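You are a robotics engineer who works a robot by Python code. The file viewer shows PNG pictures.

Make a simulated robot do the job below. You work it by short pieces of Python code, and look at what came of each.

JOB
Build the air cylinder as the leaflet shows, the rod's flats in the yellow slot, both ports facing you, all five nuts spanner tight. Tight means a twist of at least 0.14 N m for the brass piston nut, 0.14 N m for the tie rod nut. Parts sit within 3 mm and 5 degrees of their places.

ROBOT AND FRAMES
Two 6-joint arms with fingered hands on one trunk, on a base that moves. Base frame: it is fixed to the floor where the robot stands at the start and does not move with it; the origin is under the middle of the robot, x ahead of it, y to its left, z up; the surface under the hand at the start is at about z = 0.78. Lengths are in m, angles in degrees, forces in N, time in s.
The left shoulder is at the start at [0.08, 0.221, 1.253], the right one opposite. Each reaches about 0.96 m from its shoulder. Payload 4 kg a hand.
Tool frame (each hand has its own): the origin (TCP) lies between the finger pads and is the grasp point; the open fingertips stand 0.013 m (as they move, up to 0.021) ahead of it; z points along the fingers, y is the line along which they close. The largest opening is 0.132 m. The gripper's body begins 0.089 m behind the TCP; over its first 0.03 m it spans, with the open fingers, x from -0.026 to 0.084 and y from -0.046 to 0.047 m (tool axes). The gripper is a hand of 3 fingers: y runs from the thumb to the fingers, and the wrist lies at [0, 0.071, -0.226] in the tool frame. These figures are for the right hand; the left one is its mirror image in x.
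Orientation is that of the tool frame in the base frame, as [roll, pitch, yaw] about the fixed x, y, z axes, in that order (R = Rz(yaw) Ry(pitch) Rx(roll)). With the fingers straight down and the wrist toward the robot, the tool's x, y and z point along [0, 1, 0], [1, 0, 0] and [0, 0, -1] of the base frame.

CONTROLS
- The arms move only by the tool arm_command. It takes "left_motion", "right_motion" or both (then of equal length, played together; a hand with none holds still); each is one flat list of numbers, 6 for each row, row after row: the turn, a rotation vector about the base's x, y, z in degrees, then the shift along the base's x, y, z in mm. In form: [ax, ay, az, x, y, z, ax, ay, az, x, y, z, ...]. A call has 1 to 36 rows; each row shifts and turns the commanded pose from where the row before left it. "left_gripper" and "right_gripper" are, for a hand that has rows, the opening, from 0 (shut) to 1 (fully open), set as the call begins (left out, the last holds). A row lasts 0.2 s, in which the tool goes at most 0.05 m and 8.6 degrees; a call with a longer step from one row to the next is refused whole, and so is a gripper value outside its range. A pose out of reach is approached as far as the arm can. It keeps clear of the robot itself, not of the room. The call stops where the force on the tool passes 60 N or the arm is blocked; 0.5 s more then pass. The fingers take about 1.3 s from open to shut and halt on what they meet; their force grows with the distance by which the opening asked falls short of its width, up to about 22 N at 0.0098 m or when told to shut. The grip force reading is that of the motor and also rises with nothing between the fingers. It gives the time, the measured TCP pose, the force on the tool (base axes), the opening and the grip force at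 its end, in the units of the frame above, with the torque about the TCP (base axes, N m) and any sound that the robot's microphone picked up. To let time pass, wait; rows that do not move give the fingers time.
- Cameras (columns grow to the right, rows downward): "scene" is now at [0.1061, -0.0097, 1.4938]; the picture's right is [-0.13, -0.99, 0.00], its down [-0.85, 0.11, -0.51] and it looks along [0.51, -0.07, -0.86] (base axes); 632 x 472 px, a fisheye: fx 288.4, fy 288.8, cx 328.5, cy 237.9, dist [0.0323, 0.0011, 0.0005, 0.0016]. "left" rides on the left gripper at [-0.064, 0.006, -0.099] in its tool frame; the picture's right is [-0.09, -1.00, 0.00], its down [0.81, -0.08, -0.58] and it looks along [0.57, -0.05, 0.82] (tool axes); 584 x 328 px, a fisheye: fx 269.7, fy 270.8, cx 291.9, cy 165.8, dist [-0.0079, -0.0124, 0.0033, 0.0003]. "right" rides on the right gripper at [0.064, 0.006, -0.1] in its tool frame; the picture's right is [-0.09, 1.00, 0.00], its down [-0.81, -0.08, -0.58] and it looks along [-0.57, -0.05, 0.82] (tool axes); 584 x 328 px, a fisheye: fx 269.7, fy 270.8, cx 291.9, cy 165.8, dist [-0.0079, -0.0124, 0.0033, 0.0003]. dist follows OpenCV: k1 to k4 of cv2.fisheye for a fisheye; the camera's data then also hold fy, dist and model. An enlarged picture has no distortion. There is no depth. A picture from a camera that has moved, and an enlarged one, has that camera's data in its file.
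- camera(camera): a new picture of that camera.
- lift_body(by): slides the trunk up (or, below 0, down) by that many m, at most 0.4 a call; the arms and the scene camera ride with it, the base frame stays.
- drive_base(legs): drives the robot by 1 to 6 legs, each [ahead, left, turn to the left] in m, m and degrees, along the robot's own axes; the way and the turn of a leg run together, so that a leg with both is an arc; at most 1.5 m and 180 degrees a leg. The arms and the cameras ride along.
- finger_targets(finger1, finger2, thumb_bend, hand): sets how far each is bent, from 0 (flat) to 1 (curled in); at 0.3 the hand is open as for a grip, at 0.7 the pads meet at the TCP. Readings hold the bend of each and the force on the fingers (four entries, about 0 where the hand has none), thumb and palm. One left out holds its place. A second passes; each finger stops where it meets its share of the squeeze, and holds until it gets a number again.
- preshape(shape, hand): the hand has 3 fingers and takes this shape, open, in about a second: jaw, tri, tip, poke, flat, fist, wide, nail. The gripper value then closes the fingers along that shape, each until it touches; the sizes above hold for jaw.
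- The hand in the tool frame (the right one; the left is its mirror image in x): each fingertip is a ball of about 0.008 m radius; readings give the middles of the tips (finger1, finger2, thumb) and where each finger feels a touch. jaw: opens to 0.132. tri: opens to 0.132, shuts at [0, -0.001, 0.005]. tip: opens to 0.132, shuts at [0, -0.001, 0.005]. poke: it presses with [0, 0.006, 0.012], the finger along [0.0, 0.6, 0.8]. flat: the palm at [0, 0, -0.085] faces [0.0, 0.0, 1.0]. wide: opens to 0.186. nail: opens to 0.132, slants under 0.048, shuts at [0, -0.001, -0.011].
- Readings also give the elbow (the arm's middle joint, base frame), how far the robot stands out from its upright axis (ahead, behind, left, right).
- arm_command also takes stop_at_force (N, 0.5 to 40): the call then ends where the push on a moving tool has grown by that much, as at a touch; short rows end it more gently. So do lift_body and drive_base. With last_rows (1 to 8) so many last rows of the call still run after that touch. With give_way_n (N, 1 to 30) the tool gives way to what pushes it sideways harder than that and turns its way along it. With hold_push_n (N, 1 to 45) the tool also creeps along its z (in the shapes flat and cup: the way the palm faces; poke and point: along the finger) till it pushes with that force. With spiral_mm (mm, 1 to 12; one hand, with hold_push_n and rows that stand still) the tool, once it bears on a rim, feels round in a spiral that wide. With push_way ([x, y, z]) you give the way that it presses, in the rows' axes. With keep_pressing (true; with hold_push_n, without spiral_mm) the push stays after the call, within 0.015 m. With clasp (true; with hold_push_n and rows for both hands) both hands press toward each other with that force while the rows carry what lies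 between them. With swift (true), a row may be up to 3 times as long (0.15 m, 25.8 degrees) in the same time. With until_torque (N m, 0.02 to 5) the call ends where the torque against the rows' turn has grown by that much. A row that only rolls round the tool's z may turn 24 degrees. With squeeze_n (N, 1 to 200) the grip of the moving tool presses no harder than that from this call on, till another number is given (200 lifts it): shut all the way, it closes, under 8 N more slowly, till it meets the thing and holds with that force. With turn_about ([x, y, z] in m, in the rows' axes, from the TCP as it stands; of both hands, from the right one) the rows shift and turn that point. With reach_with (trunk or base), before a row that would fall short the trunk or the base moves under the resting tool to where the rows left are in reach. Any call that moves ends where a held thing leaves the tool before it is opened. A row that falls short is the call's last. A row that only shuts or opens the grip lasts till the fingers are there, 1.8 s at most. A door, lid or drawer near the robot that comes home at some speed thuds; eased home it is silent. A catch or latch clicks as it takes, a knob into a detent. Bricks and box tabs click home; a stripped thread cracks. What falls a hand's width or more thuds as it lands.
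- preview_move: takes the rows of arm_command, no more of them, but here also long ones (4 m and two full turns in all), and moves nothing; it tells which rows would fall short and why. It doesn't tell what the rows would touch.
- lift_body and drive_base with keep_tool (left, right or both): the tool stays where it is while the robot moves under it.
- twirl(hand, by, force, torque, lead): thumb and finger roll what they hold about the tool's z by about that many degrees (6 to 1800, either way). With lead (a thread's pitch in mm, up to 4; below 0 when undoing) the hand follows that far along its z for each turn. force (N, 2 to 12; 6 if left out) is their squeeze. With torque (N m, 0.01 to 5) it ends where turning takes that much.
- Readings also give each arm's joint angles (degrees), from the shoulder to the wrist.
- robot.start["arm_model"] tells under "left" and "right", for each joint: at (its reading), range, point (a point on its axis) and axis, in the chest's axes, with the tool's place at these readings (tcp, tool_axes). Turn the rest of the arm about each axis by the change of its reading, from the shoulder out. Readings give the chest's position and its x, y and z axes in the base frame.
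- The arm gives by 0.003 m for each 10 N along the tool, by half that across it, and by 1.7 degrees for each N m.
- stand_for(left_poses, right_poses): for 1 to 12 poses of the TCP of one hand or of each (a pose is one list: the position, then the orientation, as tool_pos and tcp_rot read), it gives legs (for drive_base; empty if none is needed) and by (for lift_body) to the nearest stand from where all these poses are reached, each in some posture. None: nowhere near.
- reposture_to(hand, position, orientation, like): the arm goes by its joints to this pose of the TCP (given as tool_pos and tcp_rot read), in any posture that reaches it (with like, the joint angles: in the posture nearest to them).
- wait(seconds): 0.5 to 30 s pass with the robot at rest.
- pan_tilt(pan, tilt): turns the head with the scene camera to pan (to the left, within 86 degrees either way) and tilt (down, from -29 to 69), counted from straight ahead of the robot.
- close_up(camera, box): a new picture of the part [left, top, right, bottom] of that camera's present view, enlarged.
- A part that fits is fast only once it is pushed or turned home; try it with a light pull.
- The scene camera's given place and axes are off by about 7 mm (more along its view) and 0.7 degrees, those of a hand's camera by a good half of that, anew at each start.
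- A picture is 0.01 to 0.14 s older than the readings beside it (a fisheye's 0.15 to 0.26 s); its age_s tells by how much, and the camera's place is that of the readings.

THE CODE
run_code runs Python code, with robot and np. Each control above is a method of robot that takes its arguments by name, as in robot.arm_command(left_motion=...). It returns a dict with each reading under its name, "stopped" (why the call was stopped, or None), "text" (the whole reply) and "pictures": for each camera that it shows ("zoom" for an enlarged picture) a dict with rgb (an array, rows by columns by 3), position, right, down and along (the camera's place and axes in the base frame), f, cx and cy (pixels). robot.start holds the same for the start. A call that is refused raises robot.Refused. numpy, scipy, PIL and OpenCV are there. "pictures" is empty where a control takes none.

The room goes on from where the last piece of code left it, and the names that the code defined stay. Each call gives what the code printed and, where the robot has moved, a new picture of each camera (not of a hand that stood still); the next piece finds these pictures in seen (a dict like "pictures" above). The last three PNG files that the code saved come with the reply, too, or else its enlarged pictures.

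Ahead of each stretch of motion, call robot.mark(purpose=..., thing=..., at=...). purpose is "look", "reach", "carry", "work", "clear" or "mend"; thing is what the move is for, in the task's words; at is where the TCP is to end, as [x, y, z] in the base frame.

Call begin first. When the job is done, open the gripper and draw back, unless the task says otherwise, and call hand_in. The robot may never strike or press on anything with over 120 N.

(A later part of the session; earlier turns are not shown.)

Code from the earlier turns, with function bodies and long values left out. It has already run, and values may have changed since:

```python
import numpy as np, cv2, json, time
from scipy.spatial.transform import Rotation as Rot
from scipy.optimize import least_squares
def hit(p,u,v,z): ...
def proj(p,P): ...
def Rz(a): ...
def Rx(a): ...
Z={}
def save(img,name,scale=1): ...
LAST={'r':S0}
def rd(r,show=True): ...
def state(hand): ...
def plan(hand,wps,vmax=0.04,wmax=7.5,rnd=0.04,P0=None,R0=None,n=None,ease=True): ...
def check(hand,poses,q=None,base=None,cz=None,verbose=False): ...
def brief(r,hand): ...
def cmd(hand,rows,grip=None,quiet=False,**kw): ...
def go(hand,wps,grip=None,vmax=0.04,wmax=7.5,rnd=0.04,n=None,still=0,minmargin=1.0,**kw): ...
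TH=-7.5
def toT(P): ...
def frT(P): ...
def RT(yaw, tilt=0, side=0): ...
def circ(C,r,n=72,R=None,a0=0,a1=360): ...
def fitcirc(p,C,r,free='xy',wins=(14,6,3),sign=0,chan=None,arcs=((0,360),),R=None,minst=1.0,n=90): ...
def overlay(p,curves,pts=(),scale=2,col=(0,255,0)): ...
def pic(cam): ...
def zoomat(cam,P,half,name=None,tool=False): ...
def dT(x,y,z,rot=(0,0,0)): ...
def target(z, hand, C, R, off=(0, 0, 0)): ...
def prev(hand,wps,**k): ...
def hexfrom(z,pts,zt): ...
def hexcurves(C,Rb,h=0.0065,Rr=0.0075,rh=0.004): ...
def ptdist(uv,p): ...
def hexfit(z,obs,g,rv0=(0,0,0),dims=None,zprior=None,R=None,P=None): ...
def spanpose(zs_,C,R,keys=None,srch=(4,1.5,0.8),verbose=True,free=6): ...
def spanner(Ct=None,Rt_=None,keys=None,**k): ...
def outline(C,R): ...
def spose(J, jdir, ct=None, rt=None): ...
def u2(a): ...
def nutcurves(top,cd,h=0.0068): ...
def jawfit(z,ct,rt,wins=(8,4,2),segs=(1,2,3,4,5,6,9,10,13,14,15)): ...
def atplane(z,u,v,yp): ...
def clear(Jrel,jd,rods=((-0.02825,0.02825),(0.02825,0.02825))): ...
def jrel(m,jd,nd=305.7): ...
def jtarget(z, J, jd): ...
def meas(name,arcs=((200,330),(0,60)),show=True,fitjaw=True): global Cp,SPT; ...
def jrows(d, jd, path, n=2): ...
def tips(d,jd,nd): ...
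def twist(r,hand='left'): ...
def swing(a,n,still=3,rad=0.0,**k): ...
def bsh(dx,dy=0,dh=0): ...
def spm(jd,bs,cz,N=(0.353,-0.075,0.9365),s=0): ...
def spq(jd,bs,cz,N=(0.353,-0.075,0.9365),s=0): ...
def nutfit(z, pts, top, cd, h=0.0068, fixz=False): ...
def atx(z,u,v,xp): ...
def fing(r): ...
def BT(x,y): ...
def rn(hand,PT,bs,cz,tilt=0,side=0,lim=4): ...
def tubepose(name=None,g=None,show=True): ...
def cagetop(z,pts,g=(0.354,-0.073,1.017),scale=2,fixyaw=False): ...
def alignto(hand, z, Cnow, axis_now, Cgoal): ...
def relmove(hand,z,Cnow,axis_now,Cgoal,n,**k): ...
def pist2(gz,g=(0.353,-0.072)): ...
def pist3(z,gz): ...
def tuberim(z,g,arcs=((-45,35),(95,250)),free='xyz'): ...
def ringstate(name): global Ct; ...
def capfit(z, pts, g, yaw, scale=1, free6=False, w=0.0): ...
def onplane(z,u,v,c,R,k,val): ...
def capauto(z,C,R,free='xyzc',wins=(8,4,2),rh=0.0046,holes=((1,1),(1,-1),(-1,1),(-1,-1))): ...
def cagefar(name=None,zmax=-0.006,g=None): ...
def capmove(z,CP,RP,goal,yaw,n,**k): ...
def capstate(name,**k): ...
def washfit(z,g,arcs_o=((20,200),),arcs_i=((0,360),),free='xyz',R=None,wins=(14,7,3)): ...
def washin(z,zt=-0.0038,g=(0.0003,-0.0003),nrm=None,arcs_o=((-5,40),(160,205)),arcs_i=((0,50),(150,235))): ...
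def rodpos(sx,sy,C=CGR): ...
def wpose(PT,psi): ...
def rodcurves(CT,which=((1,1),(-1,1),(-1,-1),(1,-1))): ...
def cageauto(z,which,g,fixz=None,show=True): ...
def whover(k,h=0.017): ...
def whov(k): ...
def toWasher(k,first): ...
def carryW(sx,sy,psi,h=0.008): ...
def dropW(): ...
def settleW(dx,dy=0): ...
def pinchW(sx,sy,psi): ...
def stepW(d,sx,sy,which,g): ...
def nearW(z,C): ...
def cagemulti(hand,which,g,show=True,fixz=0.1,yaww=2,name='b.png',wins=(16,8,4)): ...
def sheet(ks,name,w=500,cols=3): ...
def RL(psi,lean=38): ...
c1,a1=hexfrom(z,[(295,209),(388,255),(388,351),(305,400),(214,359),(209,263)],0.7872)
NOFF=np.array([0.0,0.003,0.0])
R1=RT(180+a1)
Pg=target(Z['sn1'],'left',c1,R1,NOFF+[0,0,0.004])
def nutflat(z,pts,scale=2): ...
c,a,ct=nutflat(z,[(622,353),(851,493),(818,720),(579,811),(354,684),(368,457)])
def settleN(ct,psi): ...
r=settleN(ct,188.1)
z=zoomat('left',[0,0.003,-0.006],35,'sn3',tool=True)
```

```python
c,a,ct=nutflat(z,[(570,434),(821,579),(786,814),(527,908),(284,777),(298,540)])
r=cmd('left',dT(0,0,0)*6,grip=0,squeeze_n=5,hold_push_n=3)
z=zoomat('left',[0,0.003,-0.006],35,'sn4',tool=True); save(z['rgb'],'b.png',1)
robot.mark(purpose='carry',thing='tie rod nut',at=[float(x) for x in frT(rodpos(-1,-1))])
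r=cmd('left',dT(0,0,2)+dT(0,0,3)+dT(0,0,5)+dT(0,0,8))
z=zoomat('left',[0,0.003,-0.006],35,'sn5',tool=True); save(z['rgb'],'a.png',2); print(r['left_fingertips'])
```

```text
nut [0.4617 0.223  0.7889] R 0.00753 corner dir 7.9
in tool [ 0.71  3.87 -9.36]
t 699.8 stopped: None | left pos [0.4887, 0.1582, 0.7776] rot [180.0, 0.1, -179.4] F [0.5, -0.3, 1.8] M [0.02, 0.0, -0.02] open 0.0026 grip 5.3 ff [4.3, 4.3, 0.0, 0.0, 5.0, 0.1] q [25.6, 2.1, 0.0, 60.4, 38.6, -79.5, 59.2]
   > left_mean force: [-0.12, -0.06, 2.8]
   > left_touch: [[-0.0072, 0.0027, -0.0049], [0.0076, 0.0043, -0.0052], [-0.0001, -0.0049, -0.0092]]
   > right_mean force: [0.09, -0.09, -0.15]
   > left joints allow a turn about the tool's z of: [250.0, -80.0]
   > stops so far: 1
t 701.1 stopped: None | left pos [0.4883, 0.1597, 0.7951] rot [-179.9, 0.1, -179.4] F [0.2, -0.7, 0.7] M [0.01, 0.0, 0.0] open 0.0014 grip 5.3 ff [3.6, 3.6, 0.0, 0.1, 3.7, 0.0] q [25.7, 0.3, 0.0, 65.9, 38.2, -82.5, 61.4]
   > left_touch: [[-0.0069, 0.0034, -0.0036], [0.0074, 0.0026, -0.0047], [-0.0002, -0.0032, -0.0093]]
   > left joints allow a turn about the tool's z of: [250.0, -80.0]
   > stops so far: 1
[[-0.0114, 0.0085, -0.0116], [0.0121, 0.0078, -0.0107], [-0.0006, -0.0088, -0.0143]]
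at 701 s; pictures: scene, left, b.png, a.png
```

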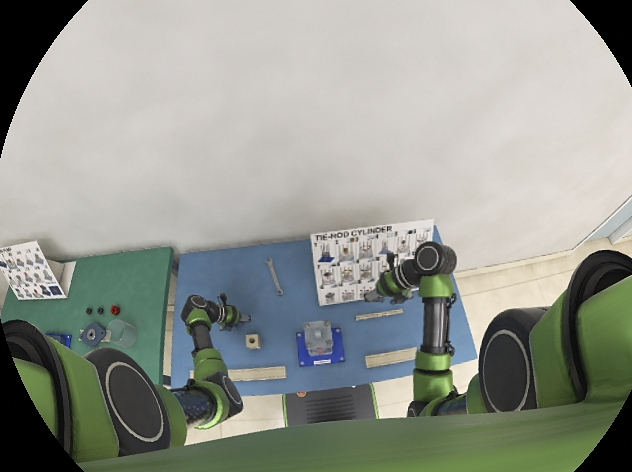

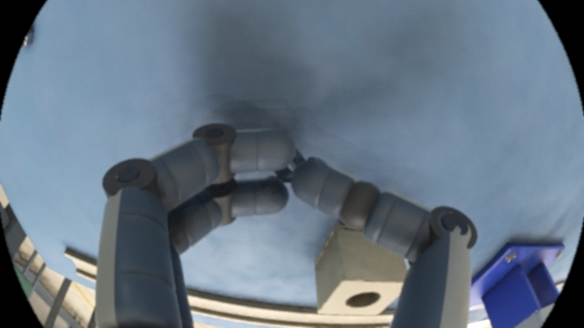

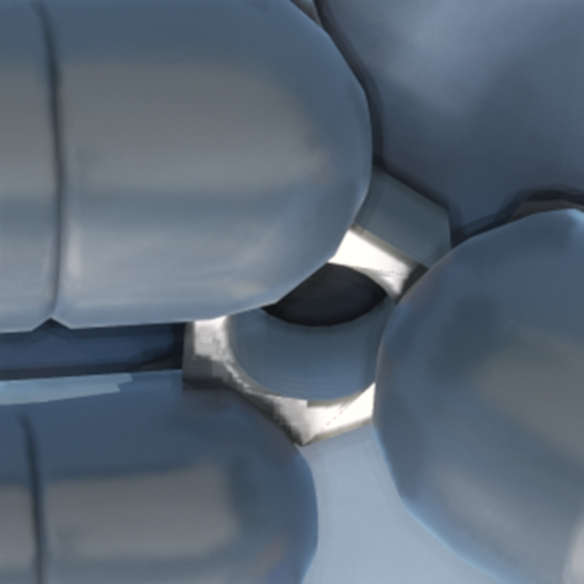

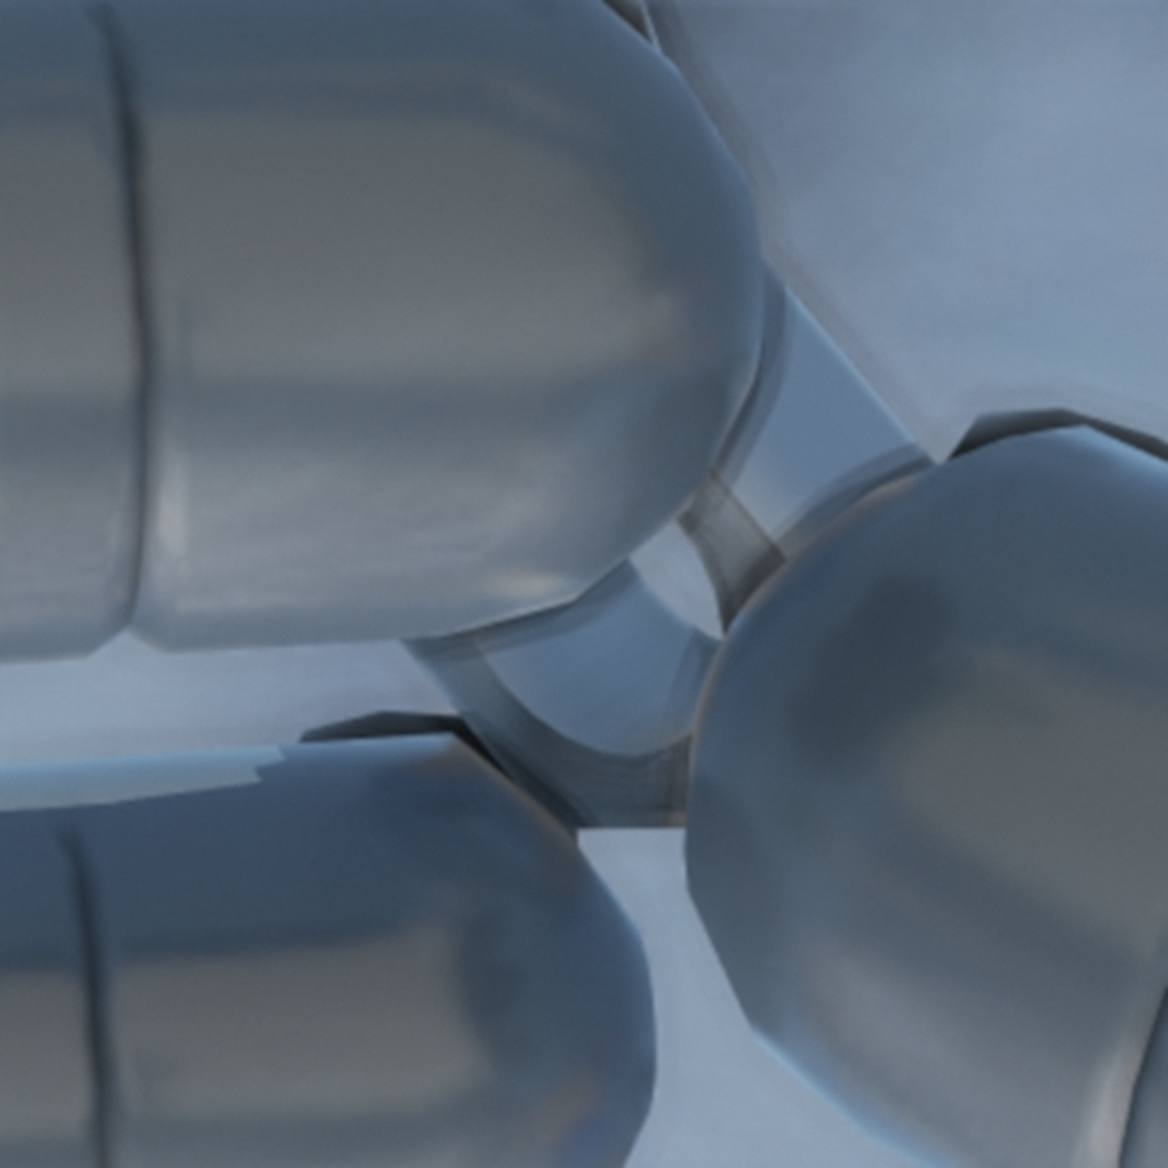

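```python
def h2(obs): return {k:[((u+0.5)/2-0.5,(v+0.5)/2-0.5) for u,v in p] for k,p in obs.items()}
obs=h2(dict(ht=[(478,650),(520,712),(580,748),(630,754),(690,738),(680,520),(705,560),(718,610)],hb=[(632,562),(660,600),(700,628),(720,638)],
 t0=[(405,643),(460,712),(575,823)],t5=[(590,827),(685,827)],t3=[(715,468),(783,555)],b3=[(790,288),(850,365),(935,460)]))
C,Rb,dm=hexfit(z,obs,(0,0.002,-0.005),(38,0,0))
C,Rb,dm=hexfit(z,obs,(0,0.002,-0.005),(38,0,0),dims=dict(h=0.0068,rh=0.0044))
save(overlay(z,list(hexcurves(C,Rb,**dm).values())),'a.png')
```

```text
centre [-0.73  1.22 -5.15] rot [37.4  1.5 -1.1] axis [ 0.019 -0.607  0.794] {'h': np.float64(0.006396270500981571), 'rh': np.float64(0.004569237396595443)} rms 2.01
centre [ 1.36  0.94 -2.45] rot [34.7  2.1  1.9] axis [ 0.044 -0.569  0.821] {'h': 0.0068, 'rh': 0.0044} rms 2.56
at 701 s; pictures: a.png
```

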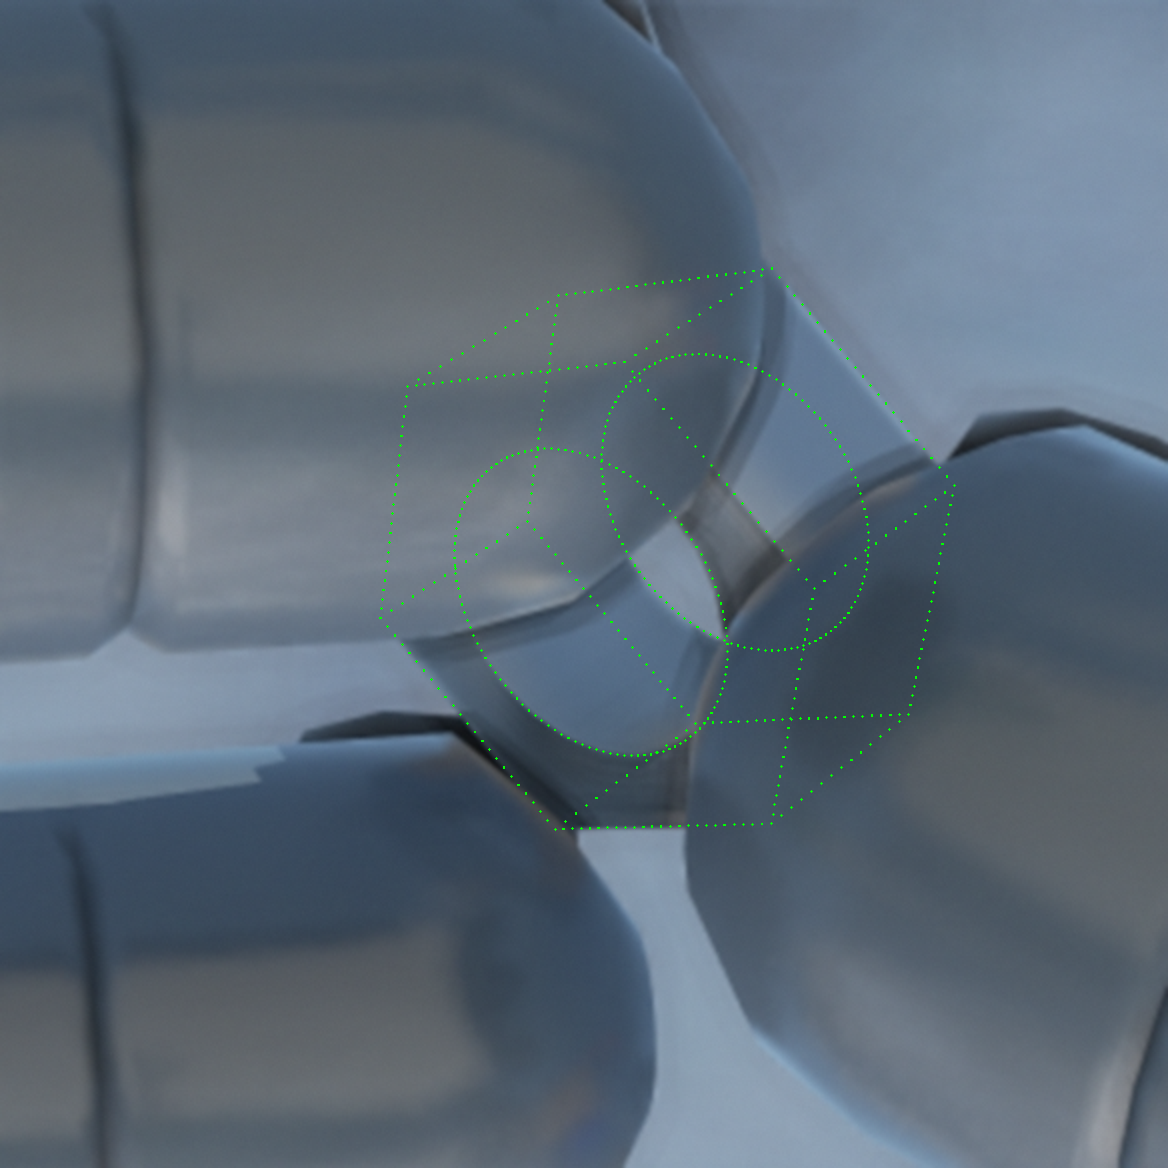

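```python
z3=Z['sn3']
o3=h2(dict(t3=[(600,451),(790,561)],t4=[(816,610),(790,790)],t5=[(760,824),(560,897)],t0=[(500,893),(310,791)],t1=[(286,750),(297,570)],t2=[(330,528),(540,446)],
 b3=[(600,312),(790,422)],b2=[(330,394),(550,306)],hb=[(420,603),(480,648),(550,666),(620,655),(685,612)],ht=[(378,680),(400,600),(470,553),(560,540),(650,560),(710,630),(718,700),(400,755),(470,803),(580,818)]))
C,Rb,dm=hexfit(z3,o3,(0.0007,0.0038,-0.006),(0,0,0))
def nutin(z,obs,x0=0.0002,rv0=(38,0,0),dims=None,sx=0.15):
    dims=dims or NDIM; P,R=z['tool']
    def un(x): return P+R@(x[:3]/1000),R@Rot.from_rotvec(x[3:6],degrees=True).as_matrix()
    def f(x):
        C,Rb=un(x); cv=hexcurves(C,Rb,**dims); res=[]
        for k,pts in obs.items():
            uv=proj(z,cv[k]); res+=[ptdist(uv,np.array(p,float))*2500/z['f'] for p in pts]
        return res+[(x[0]-x0*1000)/sx,x[4]/2,x[5]/2]
    s=least_squares(f,np.r_[x0*1000,1,-4,rv0]); C,Rb=un(s.x)
    print('centre',s.x[:3].round(2),'rot',s.x[3:6].round(1),'rms',np.sqrt(np.mean(np.square(s.fun))).round(2))
    return s.x[:3]/1000,R.T@Rb,list(hexcurves(C,Rb,**dims).values())
NDIM=dm
nc,nR,cv=nutin(z,obs)
save(overlay(z,cv),'a.png')
```

```text
centre [ 0.74  3.87 -6.09] rot [-0.3  0.4  0.1] axis [0.008 0.006 1.   ] {'h': np.float64(0.006600001183998824), 'rh': np.float64(0.004387491041130828)} rms 1.05
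centre [ 0.44  1.03 -3.72] rot [35.6  2.1 -0.7] rms 2.53
at 701 s; pictures: a.png
```

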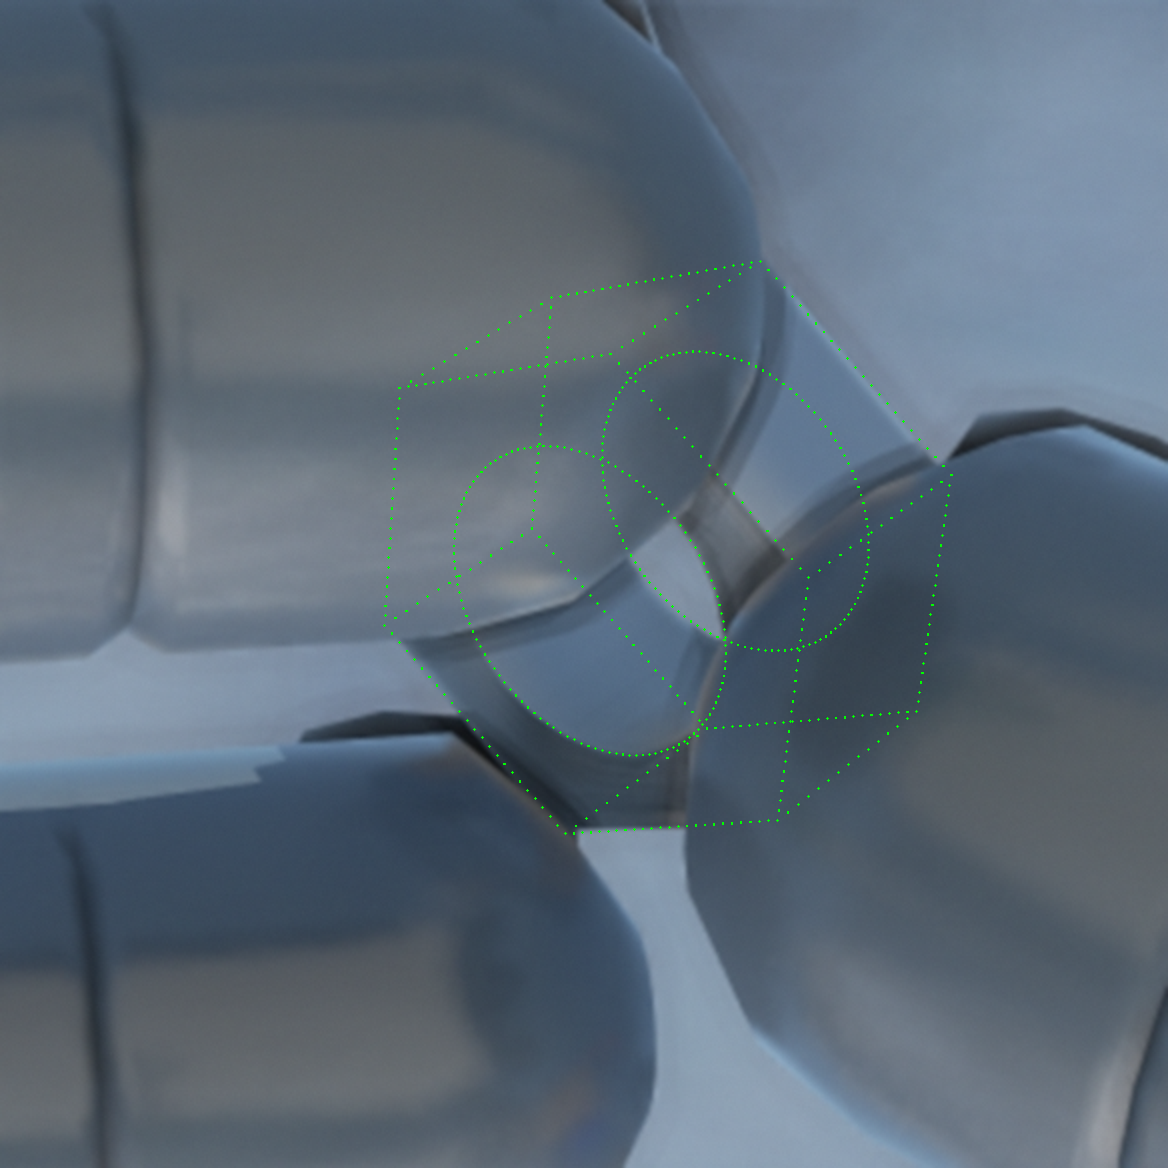

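```python
CGL=(0.3535,-0.0745,1.0175)
def npose(PT,psi,nc,lean):
    R=RL(psi,lean); nb=nc+Rx(lean)@np.array([0,0,0.0033]); return frT(PT)-R@nb,R
def npath(sx,sy,psi,nc,lean,psi0,h=0.010,via=(0.41,0.07,1.06)):
    P0,R0=state('left'); Pg,Rg=npose(rodpos(sx,sy,CGL)+[0,0,h],psi,nc,lean)
    return [(P0+[0,0,0.07],RL(psi0+(psi-psi0)*0.12,lean*0.2)),(frT(via),RL(psi0+(psi-psi0)*0.8,lean)),(Pg+[0,0,0.035],Rg),(Pg,Rg)]
wps=npath(-1,-1,100,nc,37,188)
print(prev('left',wps,vmax=0.03,rnd=0.03))
check('left',plan('left',wps,vmax=0.03,rnd=0.03),verbose=True)
```

```text
((np.float64(3.6), np.float64(8.2), array([ -69.,  -15.,    0.,  120.,    3., -106.,   79.])), 20, 'every row is in reach')
[0.488 0.16  0.795] [ 26.   1.   0.  65.  38. -82.  61.] 33
[0.488 0.16  0.809] [ 25.  -1.   0.  70.  36. -85.  63.] 30
[0.488 0.16  0.838] [ 22.  -3.   0.  78.  33. -89.  64.] 26
[0.486 0.155 0.866] [ 19.  -5.   0.  86.  30. -94.  65.] 21
[0.479 0.142 0.89 ] [ 15.  -8.   0.  93.  27. -96.  64.] 19
[0.471 0.126 0.911] [ 11. -12.   0. 100.  24. -98.  63.] 17
[0.463 0.111 0.932] [  6. -14.   0. 106.  22. -99.  62.] 16
[0.456 0.095 0.953] [   1.  -17.    0.  111.   19. -101.   61.] 14
[0.448 0.079 0.974] [  -5.  -19.    0.  116.   16. -102.   61.] 13
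[0.44  0.064 0.995] [ -10.  -21.    0.  121.   13. -104.   60.] 11
[0.432 0.048 1.016] [ -17.  -22.    0.  125.   10. -105.   60.] 10
[0.424 0.033 1.037] [ -23.  -23.    0.  128.    6. -107.   59.] 8
[0.414 0.014 1.054] [ -30.  -23.    0.  131.    4. -109.   60.] 6
[ 0.399 -0.01   1.06 ] [ -37.  -23.    0.  132.    3. -110.   63.] 5
[ 0.383 -0.034  1.061] [ -44.  -22.    0.  131.    3. -110.   67.] 5
[ 0.367 -0.058  1.061] [ -50.  -21.    0.  131.    3. -110.   71.] 5
[ 0.352 -0.081  1.061] [ -56.  -20.    0.  130.    3. -111.   74.] 4
[ 0.336 -0.105  1.062] [ -61.  -18.    0.  128.    3. -111.   77.] 4
[ 0.32  -0.129  1.06 ] [ -66.  -15.    0.  126.    3. -111.   79.] 4
[ 0.31  -0.145  1.041] [ -69.  -14.    0.  122.    3. -108.   80.] 7
[ 0.31  -0.145  1.027] [ -69.  -15.    0.  120.    3. -106.   79.] 9
at 701 s; pictures: scene
```

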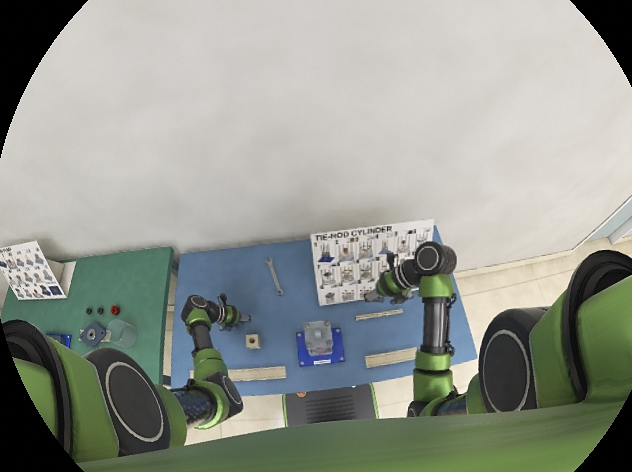

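```python
r=go('left',wps,vmax=0.03,rnd=0.03)
p=pic('left'); save(overlay(p,rodcurves(CGL)),'b.png')
z=zoomat('left',[0,-0.002,0.0],40,'sn6',tool=True); save(z['rgb'],'a.png',2); print(r['left_fingertips'])
```

```text
t 705.6 stopped: None | left pos [0.311, -0.1446, 1.027] rot [143.1, 0.2, 92.8] F [-0.1, -0.7, 0.0] M [0.0, -0.01, 0.02] open 0.0013 grip 4.6 ff [4.4, 4.0, 0.1, 0.1, 4.4, 0.0] q [-69.2, -15.1, 0.0, 120.4, 3.2, -105.6, 80.1]
   > left_touch: [[-0.0066, 0.0018, -0.0039], [0.0072, 0.0026, -0.0043], [0.0002, -0.0026, -0.0095]]
   > left joints allow a turn about the tool's z of: [10.0, -80.0]
   > stops so far: 1
[[-0.0114, 0.0085, -0.0116], [0.0121, 0.0078, -0.0107], [-0.0006, -0.0088, -0.0143]]
at 706 s; pictures: scene, left, b.png, a.png
```

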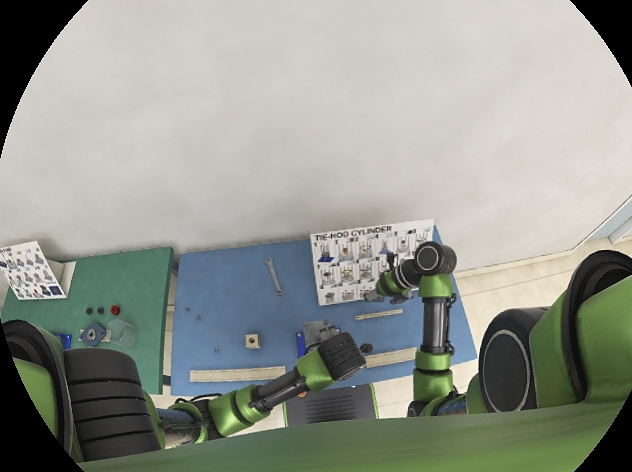

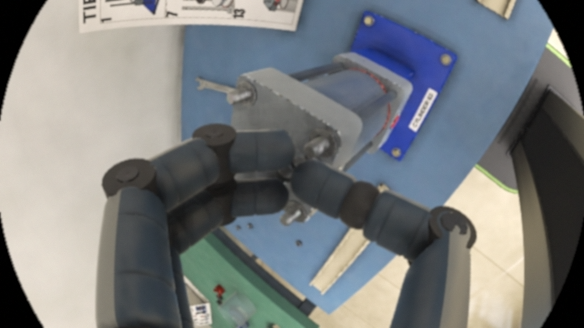

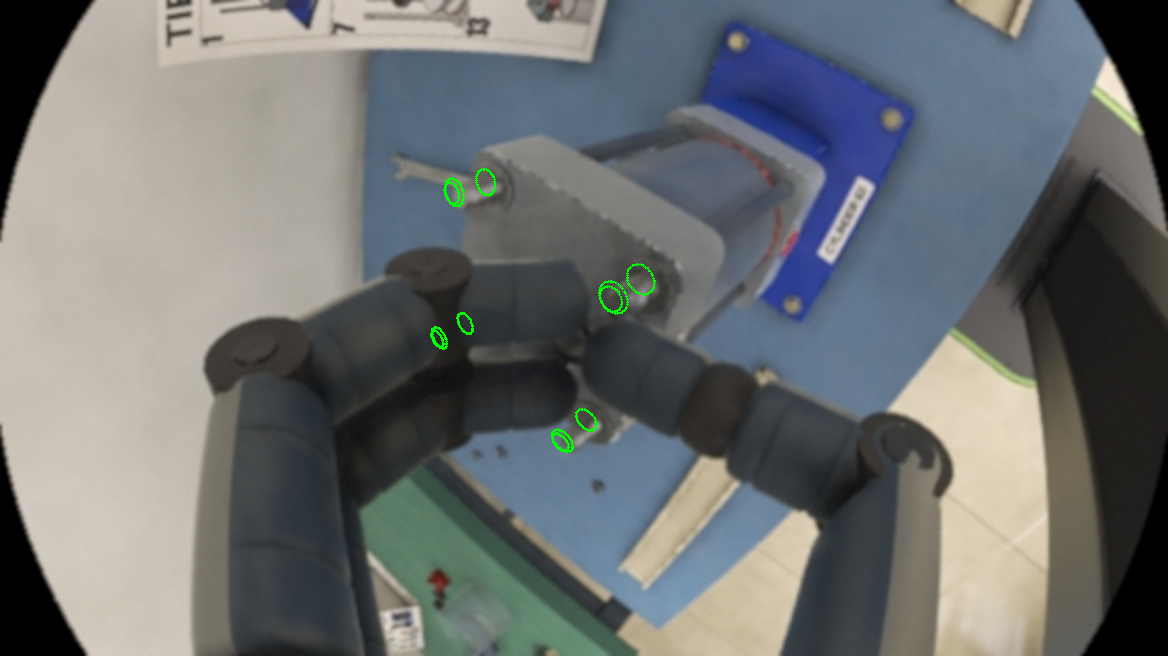

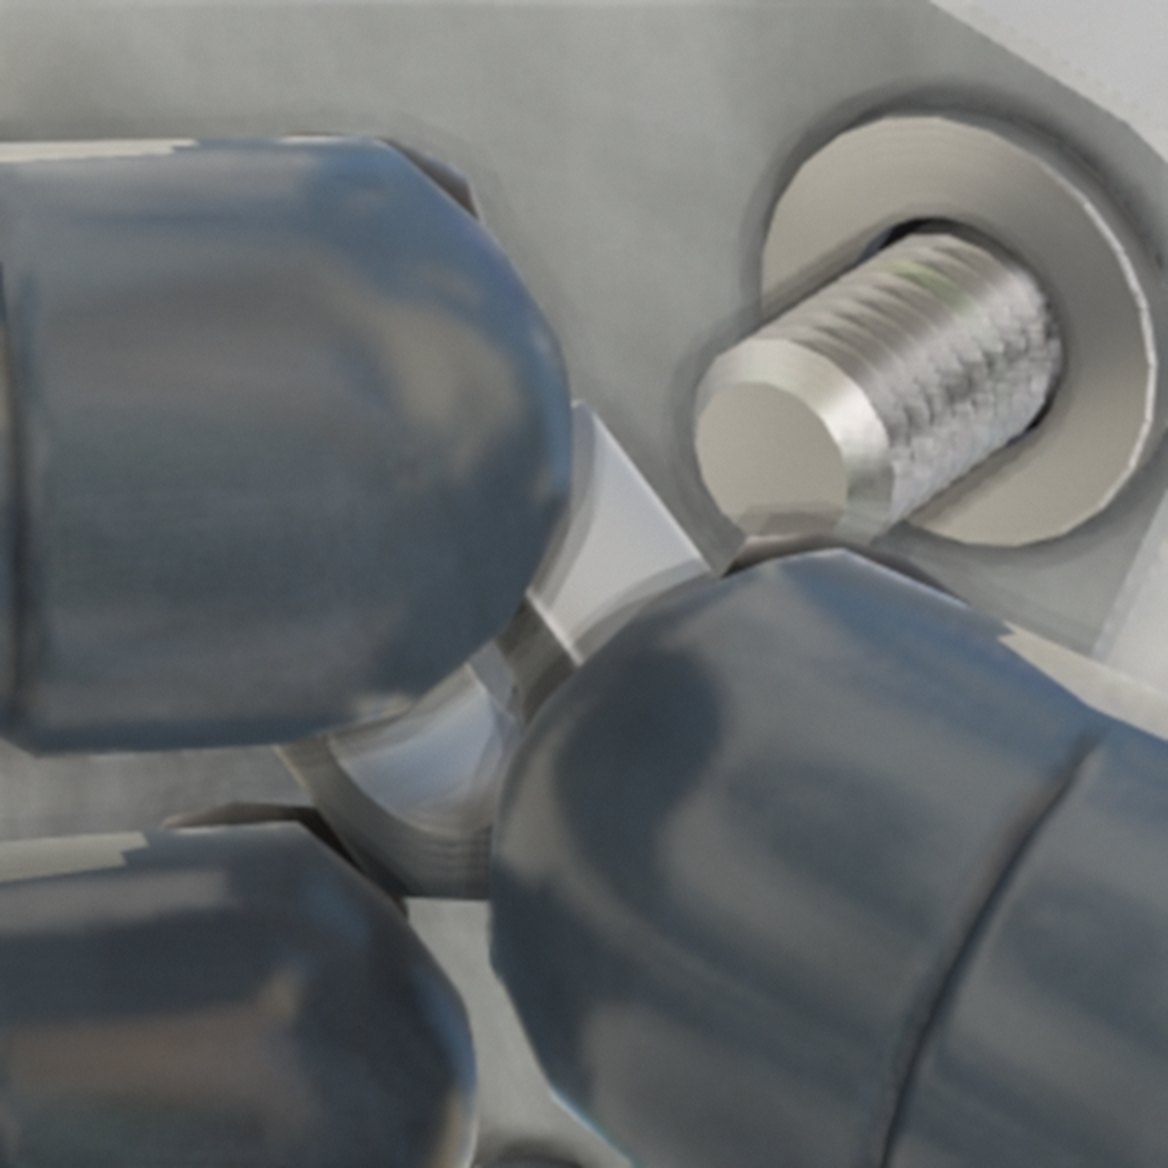

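```python
obs=h2(dict(ht=[(328,742),(360,790),(410,826),(450,834),(490,826),(498,642),(515,680),(522,712)],hb=[(468,664),(495,697),(518,720)],
 t0=[(275,748),(315,804),(400,895)],t5=[(412,898),(488,900)],t3=[(528,595),(580,662)],b3=[(592,408),(650,487),(712,572)]))
nc,nR,cv=nutin(z,obs)
g=cagemulti('left',[(-1,-1),(1,-1),(-1,1)],(0.3525,-0.0738,1.0172),wins=(30,14,6))
def noff(z,g,sx,sy,nc,nR):
    P,R=z['tool']; nb=P+R@(nc+nR@np.array([0,0,0.0033])); o=toT(frT(rodpos(sx,sy,g))-nb)*1000
    print('rod - nut bottom',o.round(2),'nut axis',toT(R@nR[:,2]).round(3)); return o
o=noff(z,g,-1,-1,nc,nR)
save(overlay(z,cv+rodcurves(g,[(-1,-1)])),'a.png')
```

```text
centre [ 0.4   0.95 -3.48] rot [39.8  1.4 -0.2] rms 1.86
(-1, -1) [ 0.3226 -0.1023  1.0172] 2.91 {'rms': 0.32, 'n': 82, 'inl': 73}
(1, -1) [ 0.3781 -0.1028  1.0172] 2.9 {'rms': 0.22, 'n': 87, 'inl': 82}
(-1, 1) [ 0.3229 -0.0472  1.0172] 2.89 {'rms': 0.24, 'n': 87, 'inl': 85}
cage [ 0.3518 -0.073   1.0154] yaw -0.42 res 0.4
rod - nut bottom [  0.44   0.58 -12.82] nut axis [-0.053  0.009 -0.999]
at 706 s; pictures: b.png, a.png
```

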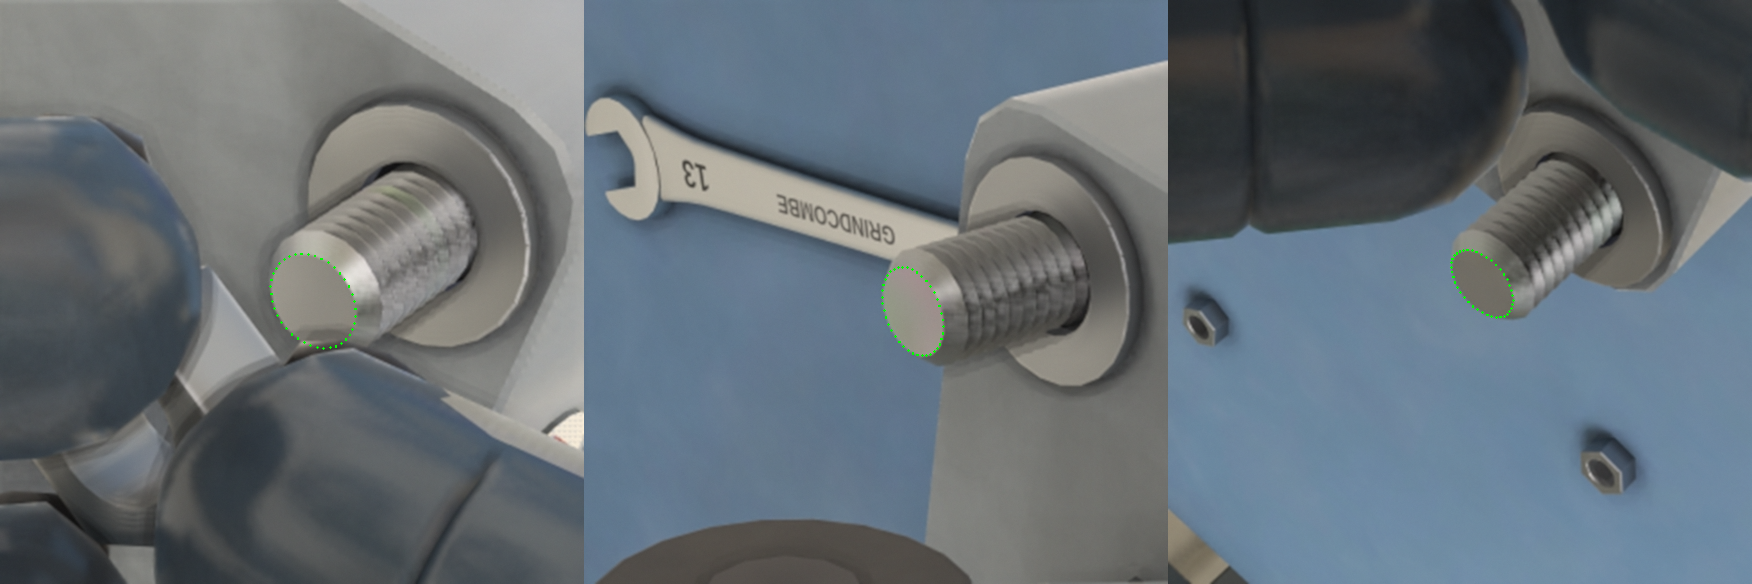

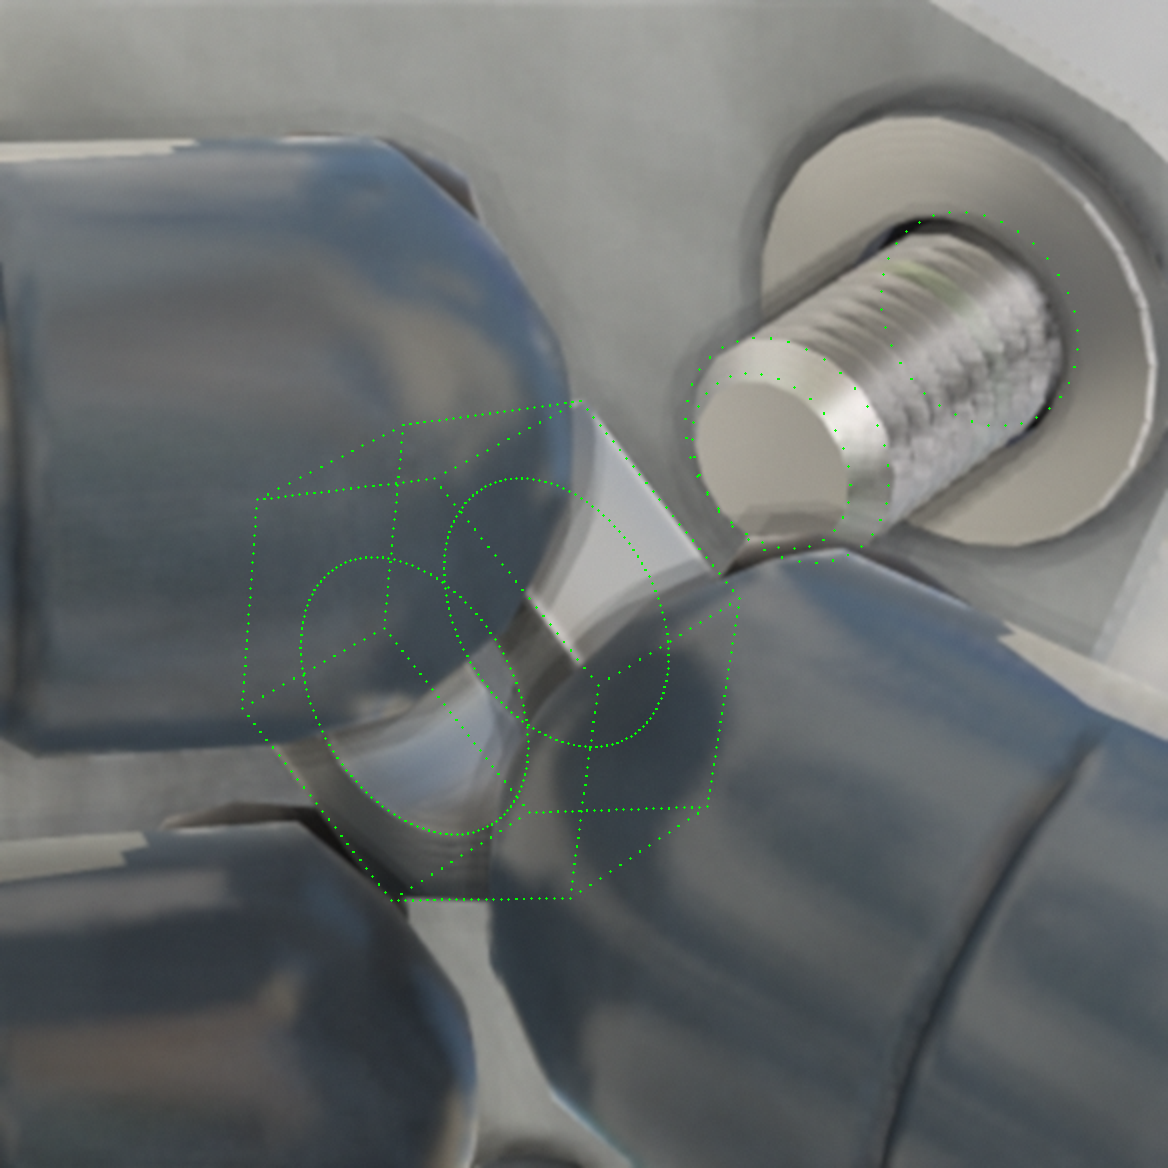

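```python
def nmove(z,nc,nR,g,sx,sy,h,n,extra=0,**k):
    P,R=z['tool']; nb=P+R@(nc+nR@np.array([0,0,0.0033])); ax=R@Rx(extra)@nR[:,2]
    return relmove('left',z,nb,ax,frT(rodpos(sx,sy,g))+[0,0,h],n,front=True,**k)
nR0=Rx(40)
r=nmove(z,nc,nR0,g,-1,-1,0.0025,6)
z=zoomat('left',[0,-0.002,0.0],40,'sn7',tool=True)
g=cagemulti('left',[(1,-1),(-1,1)],g,wins=(30,14,6))
o=noff(z,g,-1,-1,nc,nR0)
P,R=z['tool']
save(overlay(z,list(hexcurves(P+R@nc,R@nR,**NDIM).values())+rodcurves(g,[(-1,-1)])),'a.png')
```

```text
t 707.1 stopped: None | left pos [0.3102, -0.1451, 1.0177] rot [139.9, 0.2, 92.7] F [-0.6, 0.5, -0.7] M [0.01, 0.0, 0.01] open 0.0013 grip 5.3 ff [4.4, 4.0, 0.0, 0.0, 4.4, 0.0] q [-71.5, -15.5, 0.0, 118.3, 0.0, -102.7, 81.6]
   > left_touch: [[-0.007, 0.0016, -0.0035], [0.0074, 0.0038, -0.0041], [-0.0002, -0.0026, -0.0086]]
   > left joints allow a turn about the tool's z of: [20.0, -80.0]
   > stops so far: 1
(1, -1) [ 0.3811 -0.1019  1.0154] 3.0 {'rms': 1.14, 'n': 63, 'inl': 28}
(-1, 1) [ 0.3241 -0.0426  1.0154] 3.01 {'rms': 0.24, 'n': 89, 'inl': 79}
cage [ 0.3505 -0.0753  1.0177] yaw -0.9 res 1.09
rod - nut bottom [-1.09 -0.54 -0.63] nut axis [-0.    -0.002 -1.   ]
at 707 s; pictures: scene, left, b.png, a.png
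```

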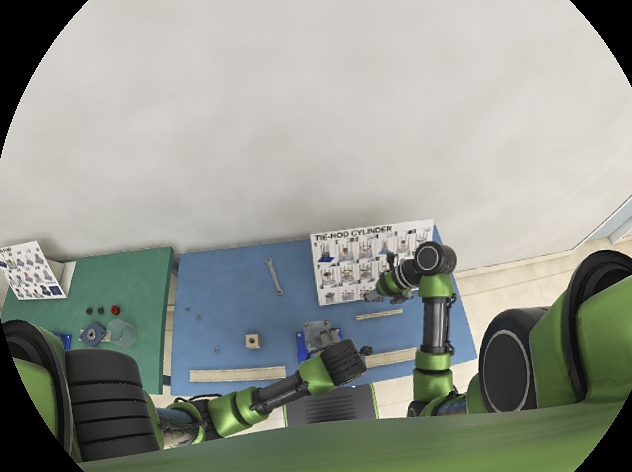

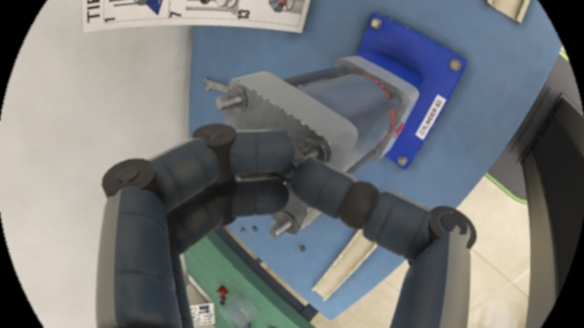

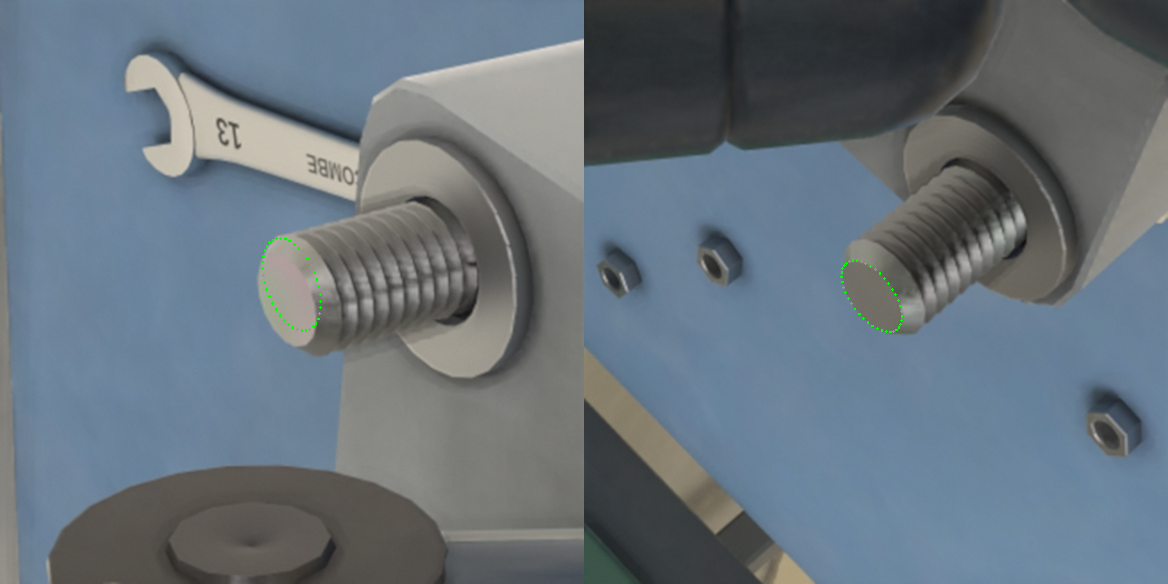

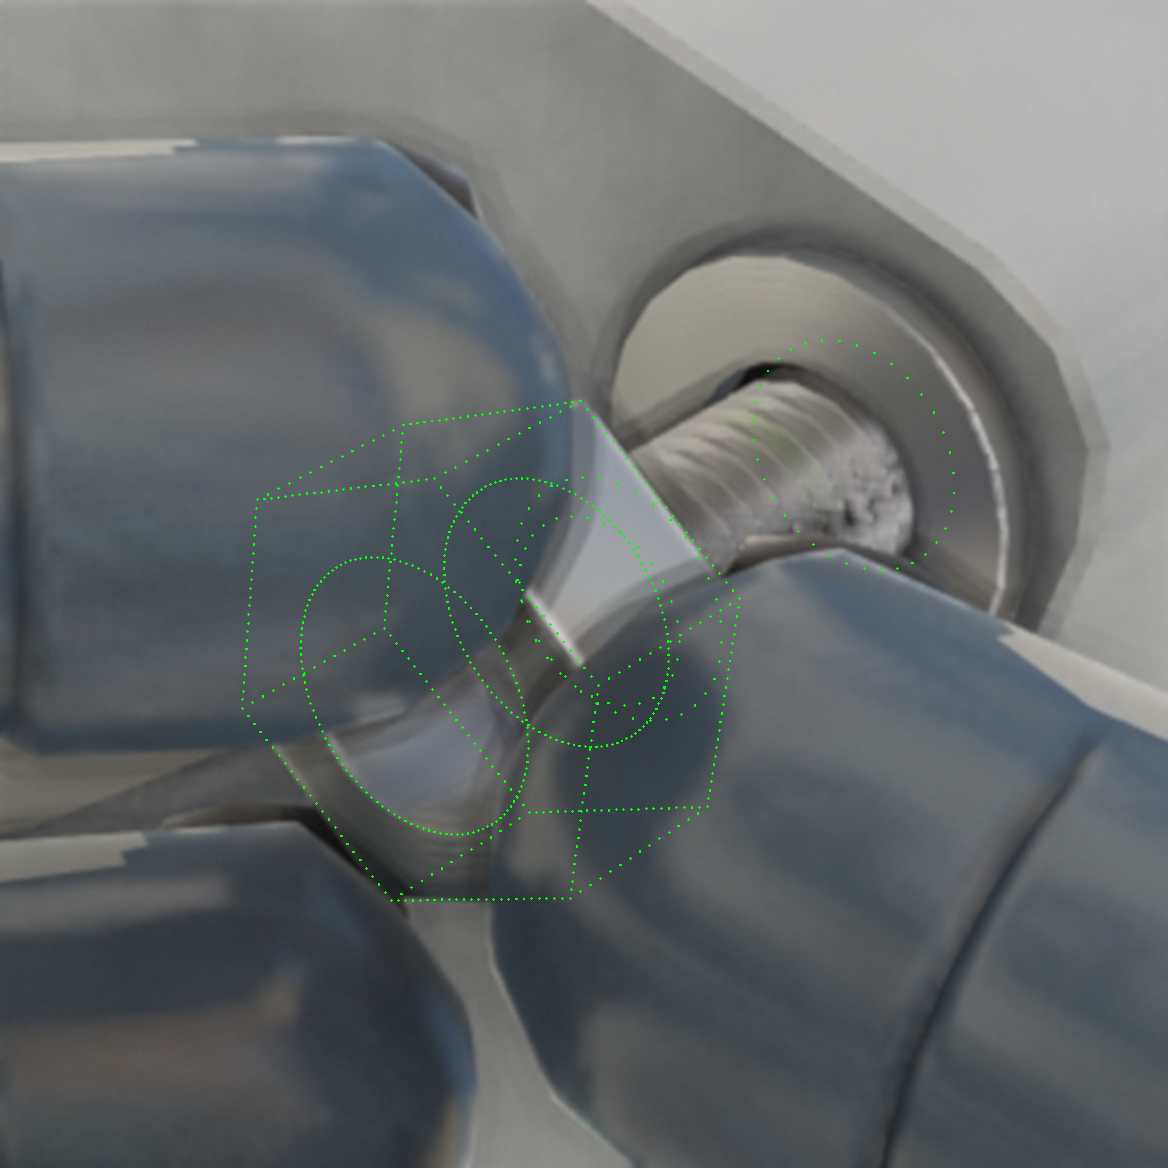

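```python
import cv2
from scipy.ndimage import map_coordinates
def topfit(z,T,r=0.00297,span=45):
    im=cv2.GaussianBlur(z['rgb'].astype(np.float32),(0,0),1.3)
    uv=proj(z,circ(T,r,48)); c=proj(z,T); tg=np.roll(uv,-1,0)-np.roll(uv,1,0); nr=np.c_[tg[:,1],-tg[:,0]]; nr/=np.linalg.norm(nr,axis=1)[:,None]
    d=np.arange(-span,span+1,1.5); DU,DV=np.meshgrid(d,d); O=np.c_[DU.ravel(),DV.ravel()]
    def samp(p): 
        q=(p[None]+O[:,None]).reshape(-1,2); return np.stack([map_coordinates(im[...,k],[q[:,1],q[:,0]],order=1,mode='nearest') for k in range(3)],-1).reshape(len(O),-1,3)
    a=samp(uv+nr*2.2); b=samp(uv-nr*2.2); gmag=np.linalg.norm(a-b,axis=2)
    inner=samp(c+(uv-c)*0.75); flat=np.linalg.norm(inner-np.median(inner,1,keepdims=True),axis=2)
    sc=np.minimum(gmag,22).mean(1)-0.5*np.minimum(flat,30).mean(1)
    k=sc.argmax(); u,v=c+O[k]; C=hit(z,u,v,T[2])
    C,rr,i=fitcirc(z,C,r,free='xyr',wins=(3.5,2.5),sign=0,minst=0.4); return C,rr,i
def cagemulti(hand,which,g,show=True,fixz=0.1,yaww=2,name='b.png',span=45,yaw0=-0.35):
    obs=[];ims=[]
    for sx,sy in which:
        T=frT(rodpos(sx,sy,g)); z=zoomat(hand,T,24)
        C,rr,i=topfit(z,T,span=span)
        obs.append((z,proj(z,C),sx,sy)); ims.append(overlay(z,[circ(C,rr,40)],scale=1))
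        if show: print((sx,sy),toT(C),round(rr*1000,2),i)
    g0=frT(g)
    def f(x):
        return np.concatenate([(proj(z,g0+x[:3]/1000+Rz(TH+x[3])@np.array([sx*0.02825,sy*0.02825,0]))-uv)*800/z['f'] for z,uv,sx,sy in obs]+[[(x[3]-yaw0)*yaww,x[2]*fixz]])
    s=least_squares(f,np.zeros(4)); c=toT(g0+s.x[:3]/1000); print('cage',c,'yaw',s.x[3].round(2),'res',np.abs(s.fun).max().round(2))
    H=max(i.shape[0] for i in ims); save(np.hstack([np.pad(i,((0,H-i.shape[0]),(0,0),(0,0))) for i in ims]),name)
    return c
g=cagemulti('left',[(1,-1),(-1,1)],(0.3518,-0.073,1.0158))
z=zoomat('left',[0,-0.002,0.0],40,'sn7',tool=True)
o=noff(z,g,-1,-1,nc,nR0)
def nshow(z,g,sx,sy,nc,nR,name='a.png'):
    P,R=z['tool']; T=frT(rodpos(sx,sy,g))
    save(overlay(z,list(hexcurves(P+R@nc,R@nR,**NDIM).values())+[circ(T,0.003,30),circ(T-[0,0,0.0116],0.0039,50),circ(T-[0,0,0.0116],0.0079,70)]),name)
nshow(z,g,-1,-1,nc,nR)
```

```text
(1, -1) [ 0.3811 -0.1009  1.0158] 3.02 {'rms': 0.2, 'n': 86, 'inl': 82}
(-1, 1) [ 0.3239 -0.0433  1.0158] 3.0 {'rms': 0.22, 'n': 88, 'inl': 84}
cage [ 0.3513 -0.0738  1.0171] yaw -0.27 res 0.16
rod - nut bottom [-0.36  0.95 -1.22] nut axis [-0.    -0.002 -1.   ]
at 707 s; pictures: b.png, a.png
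```

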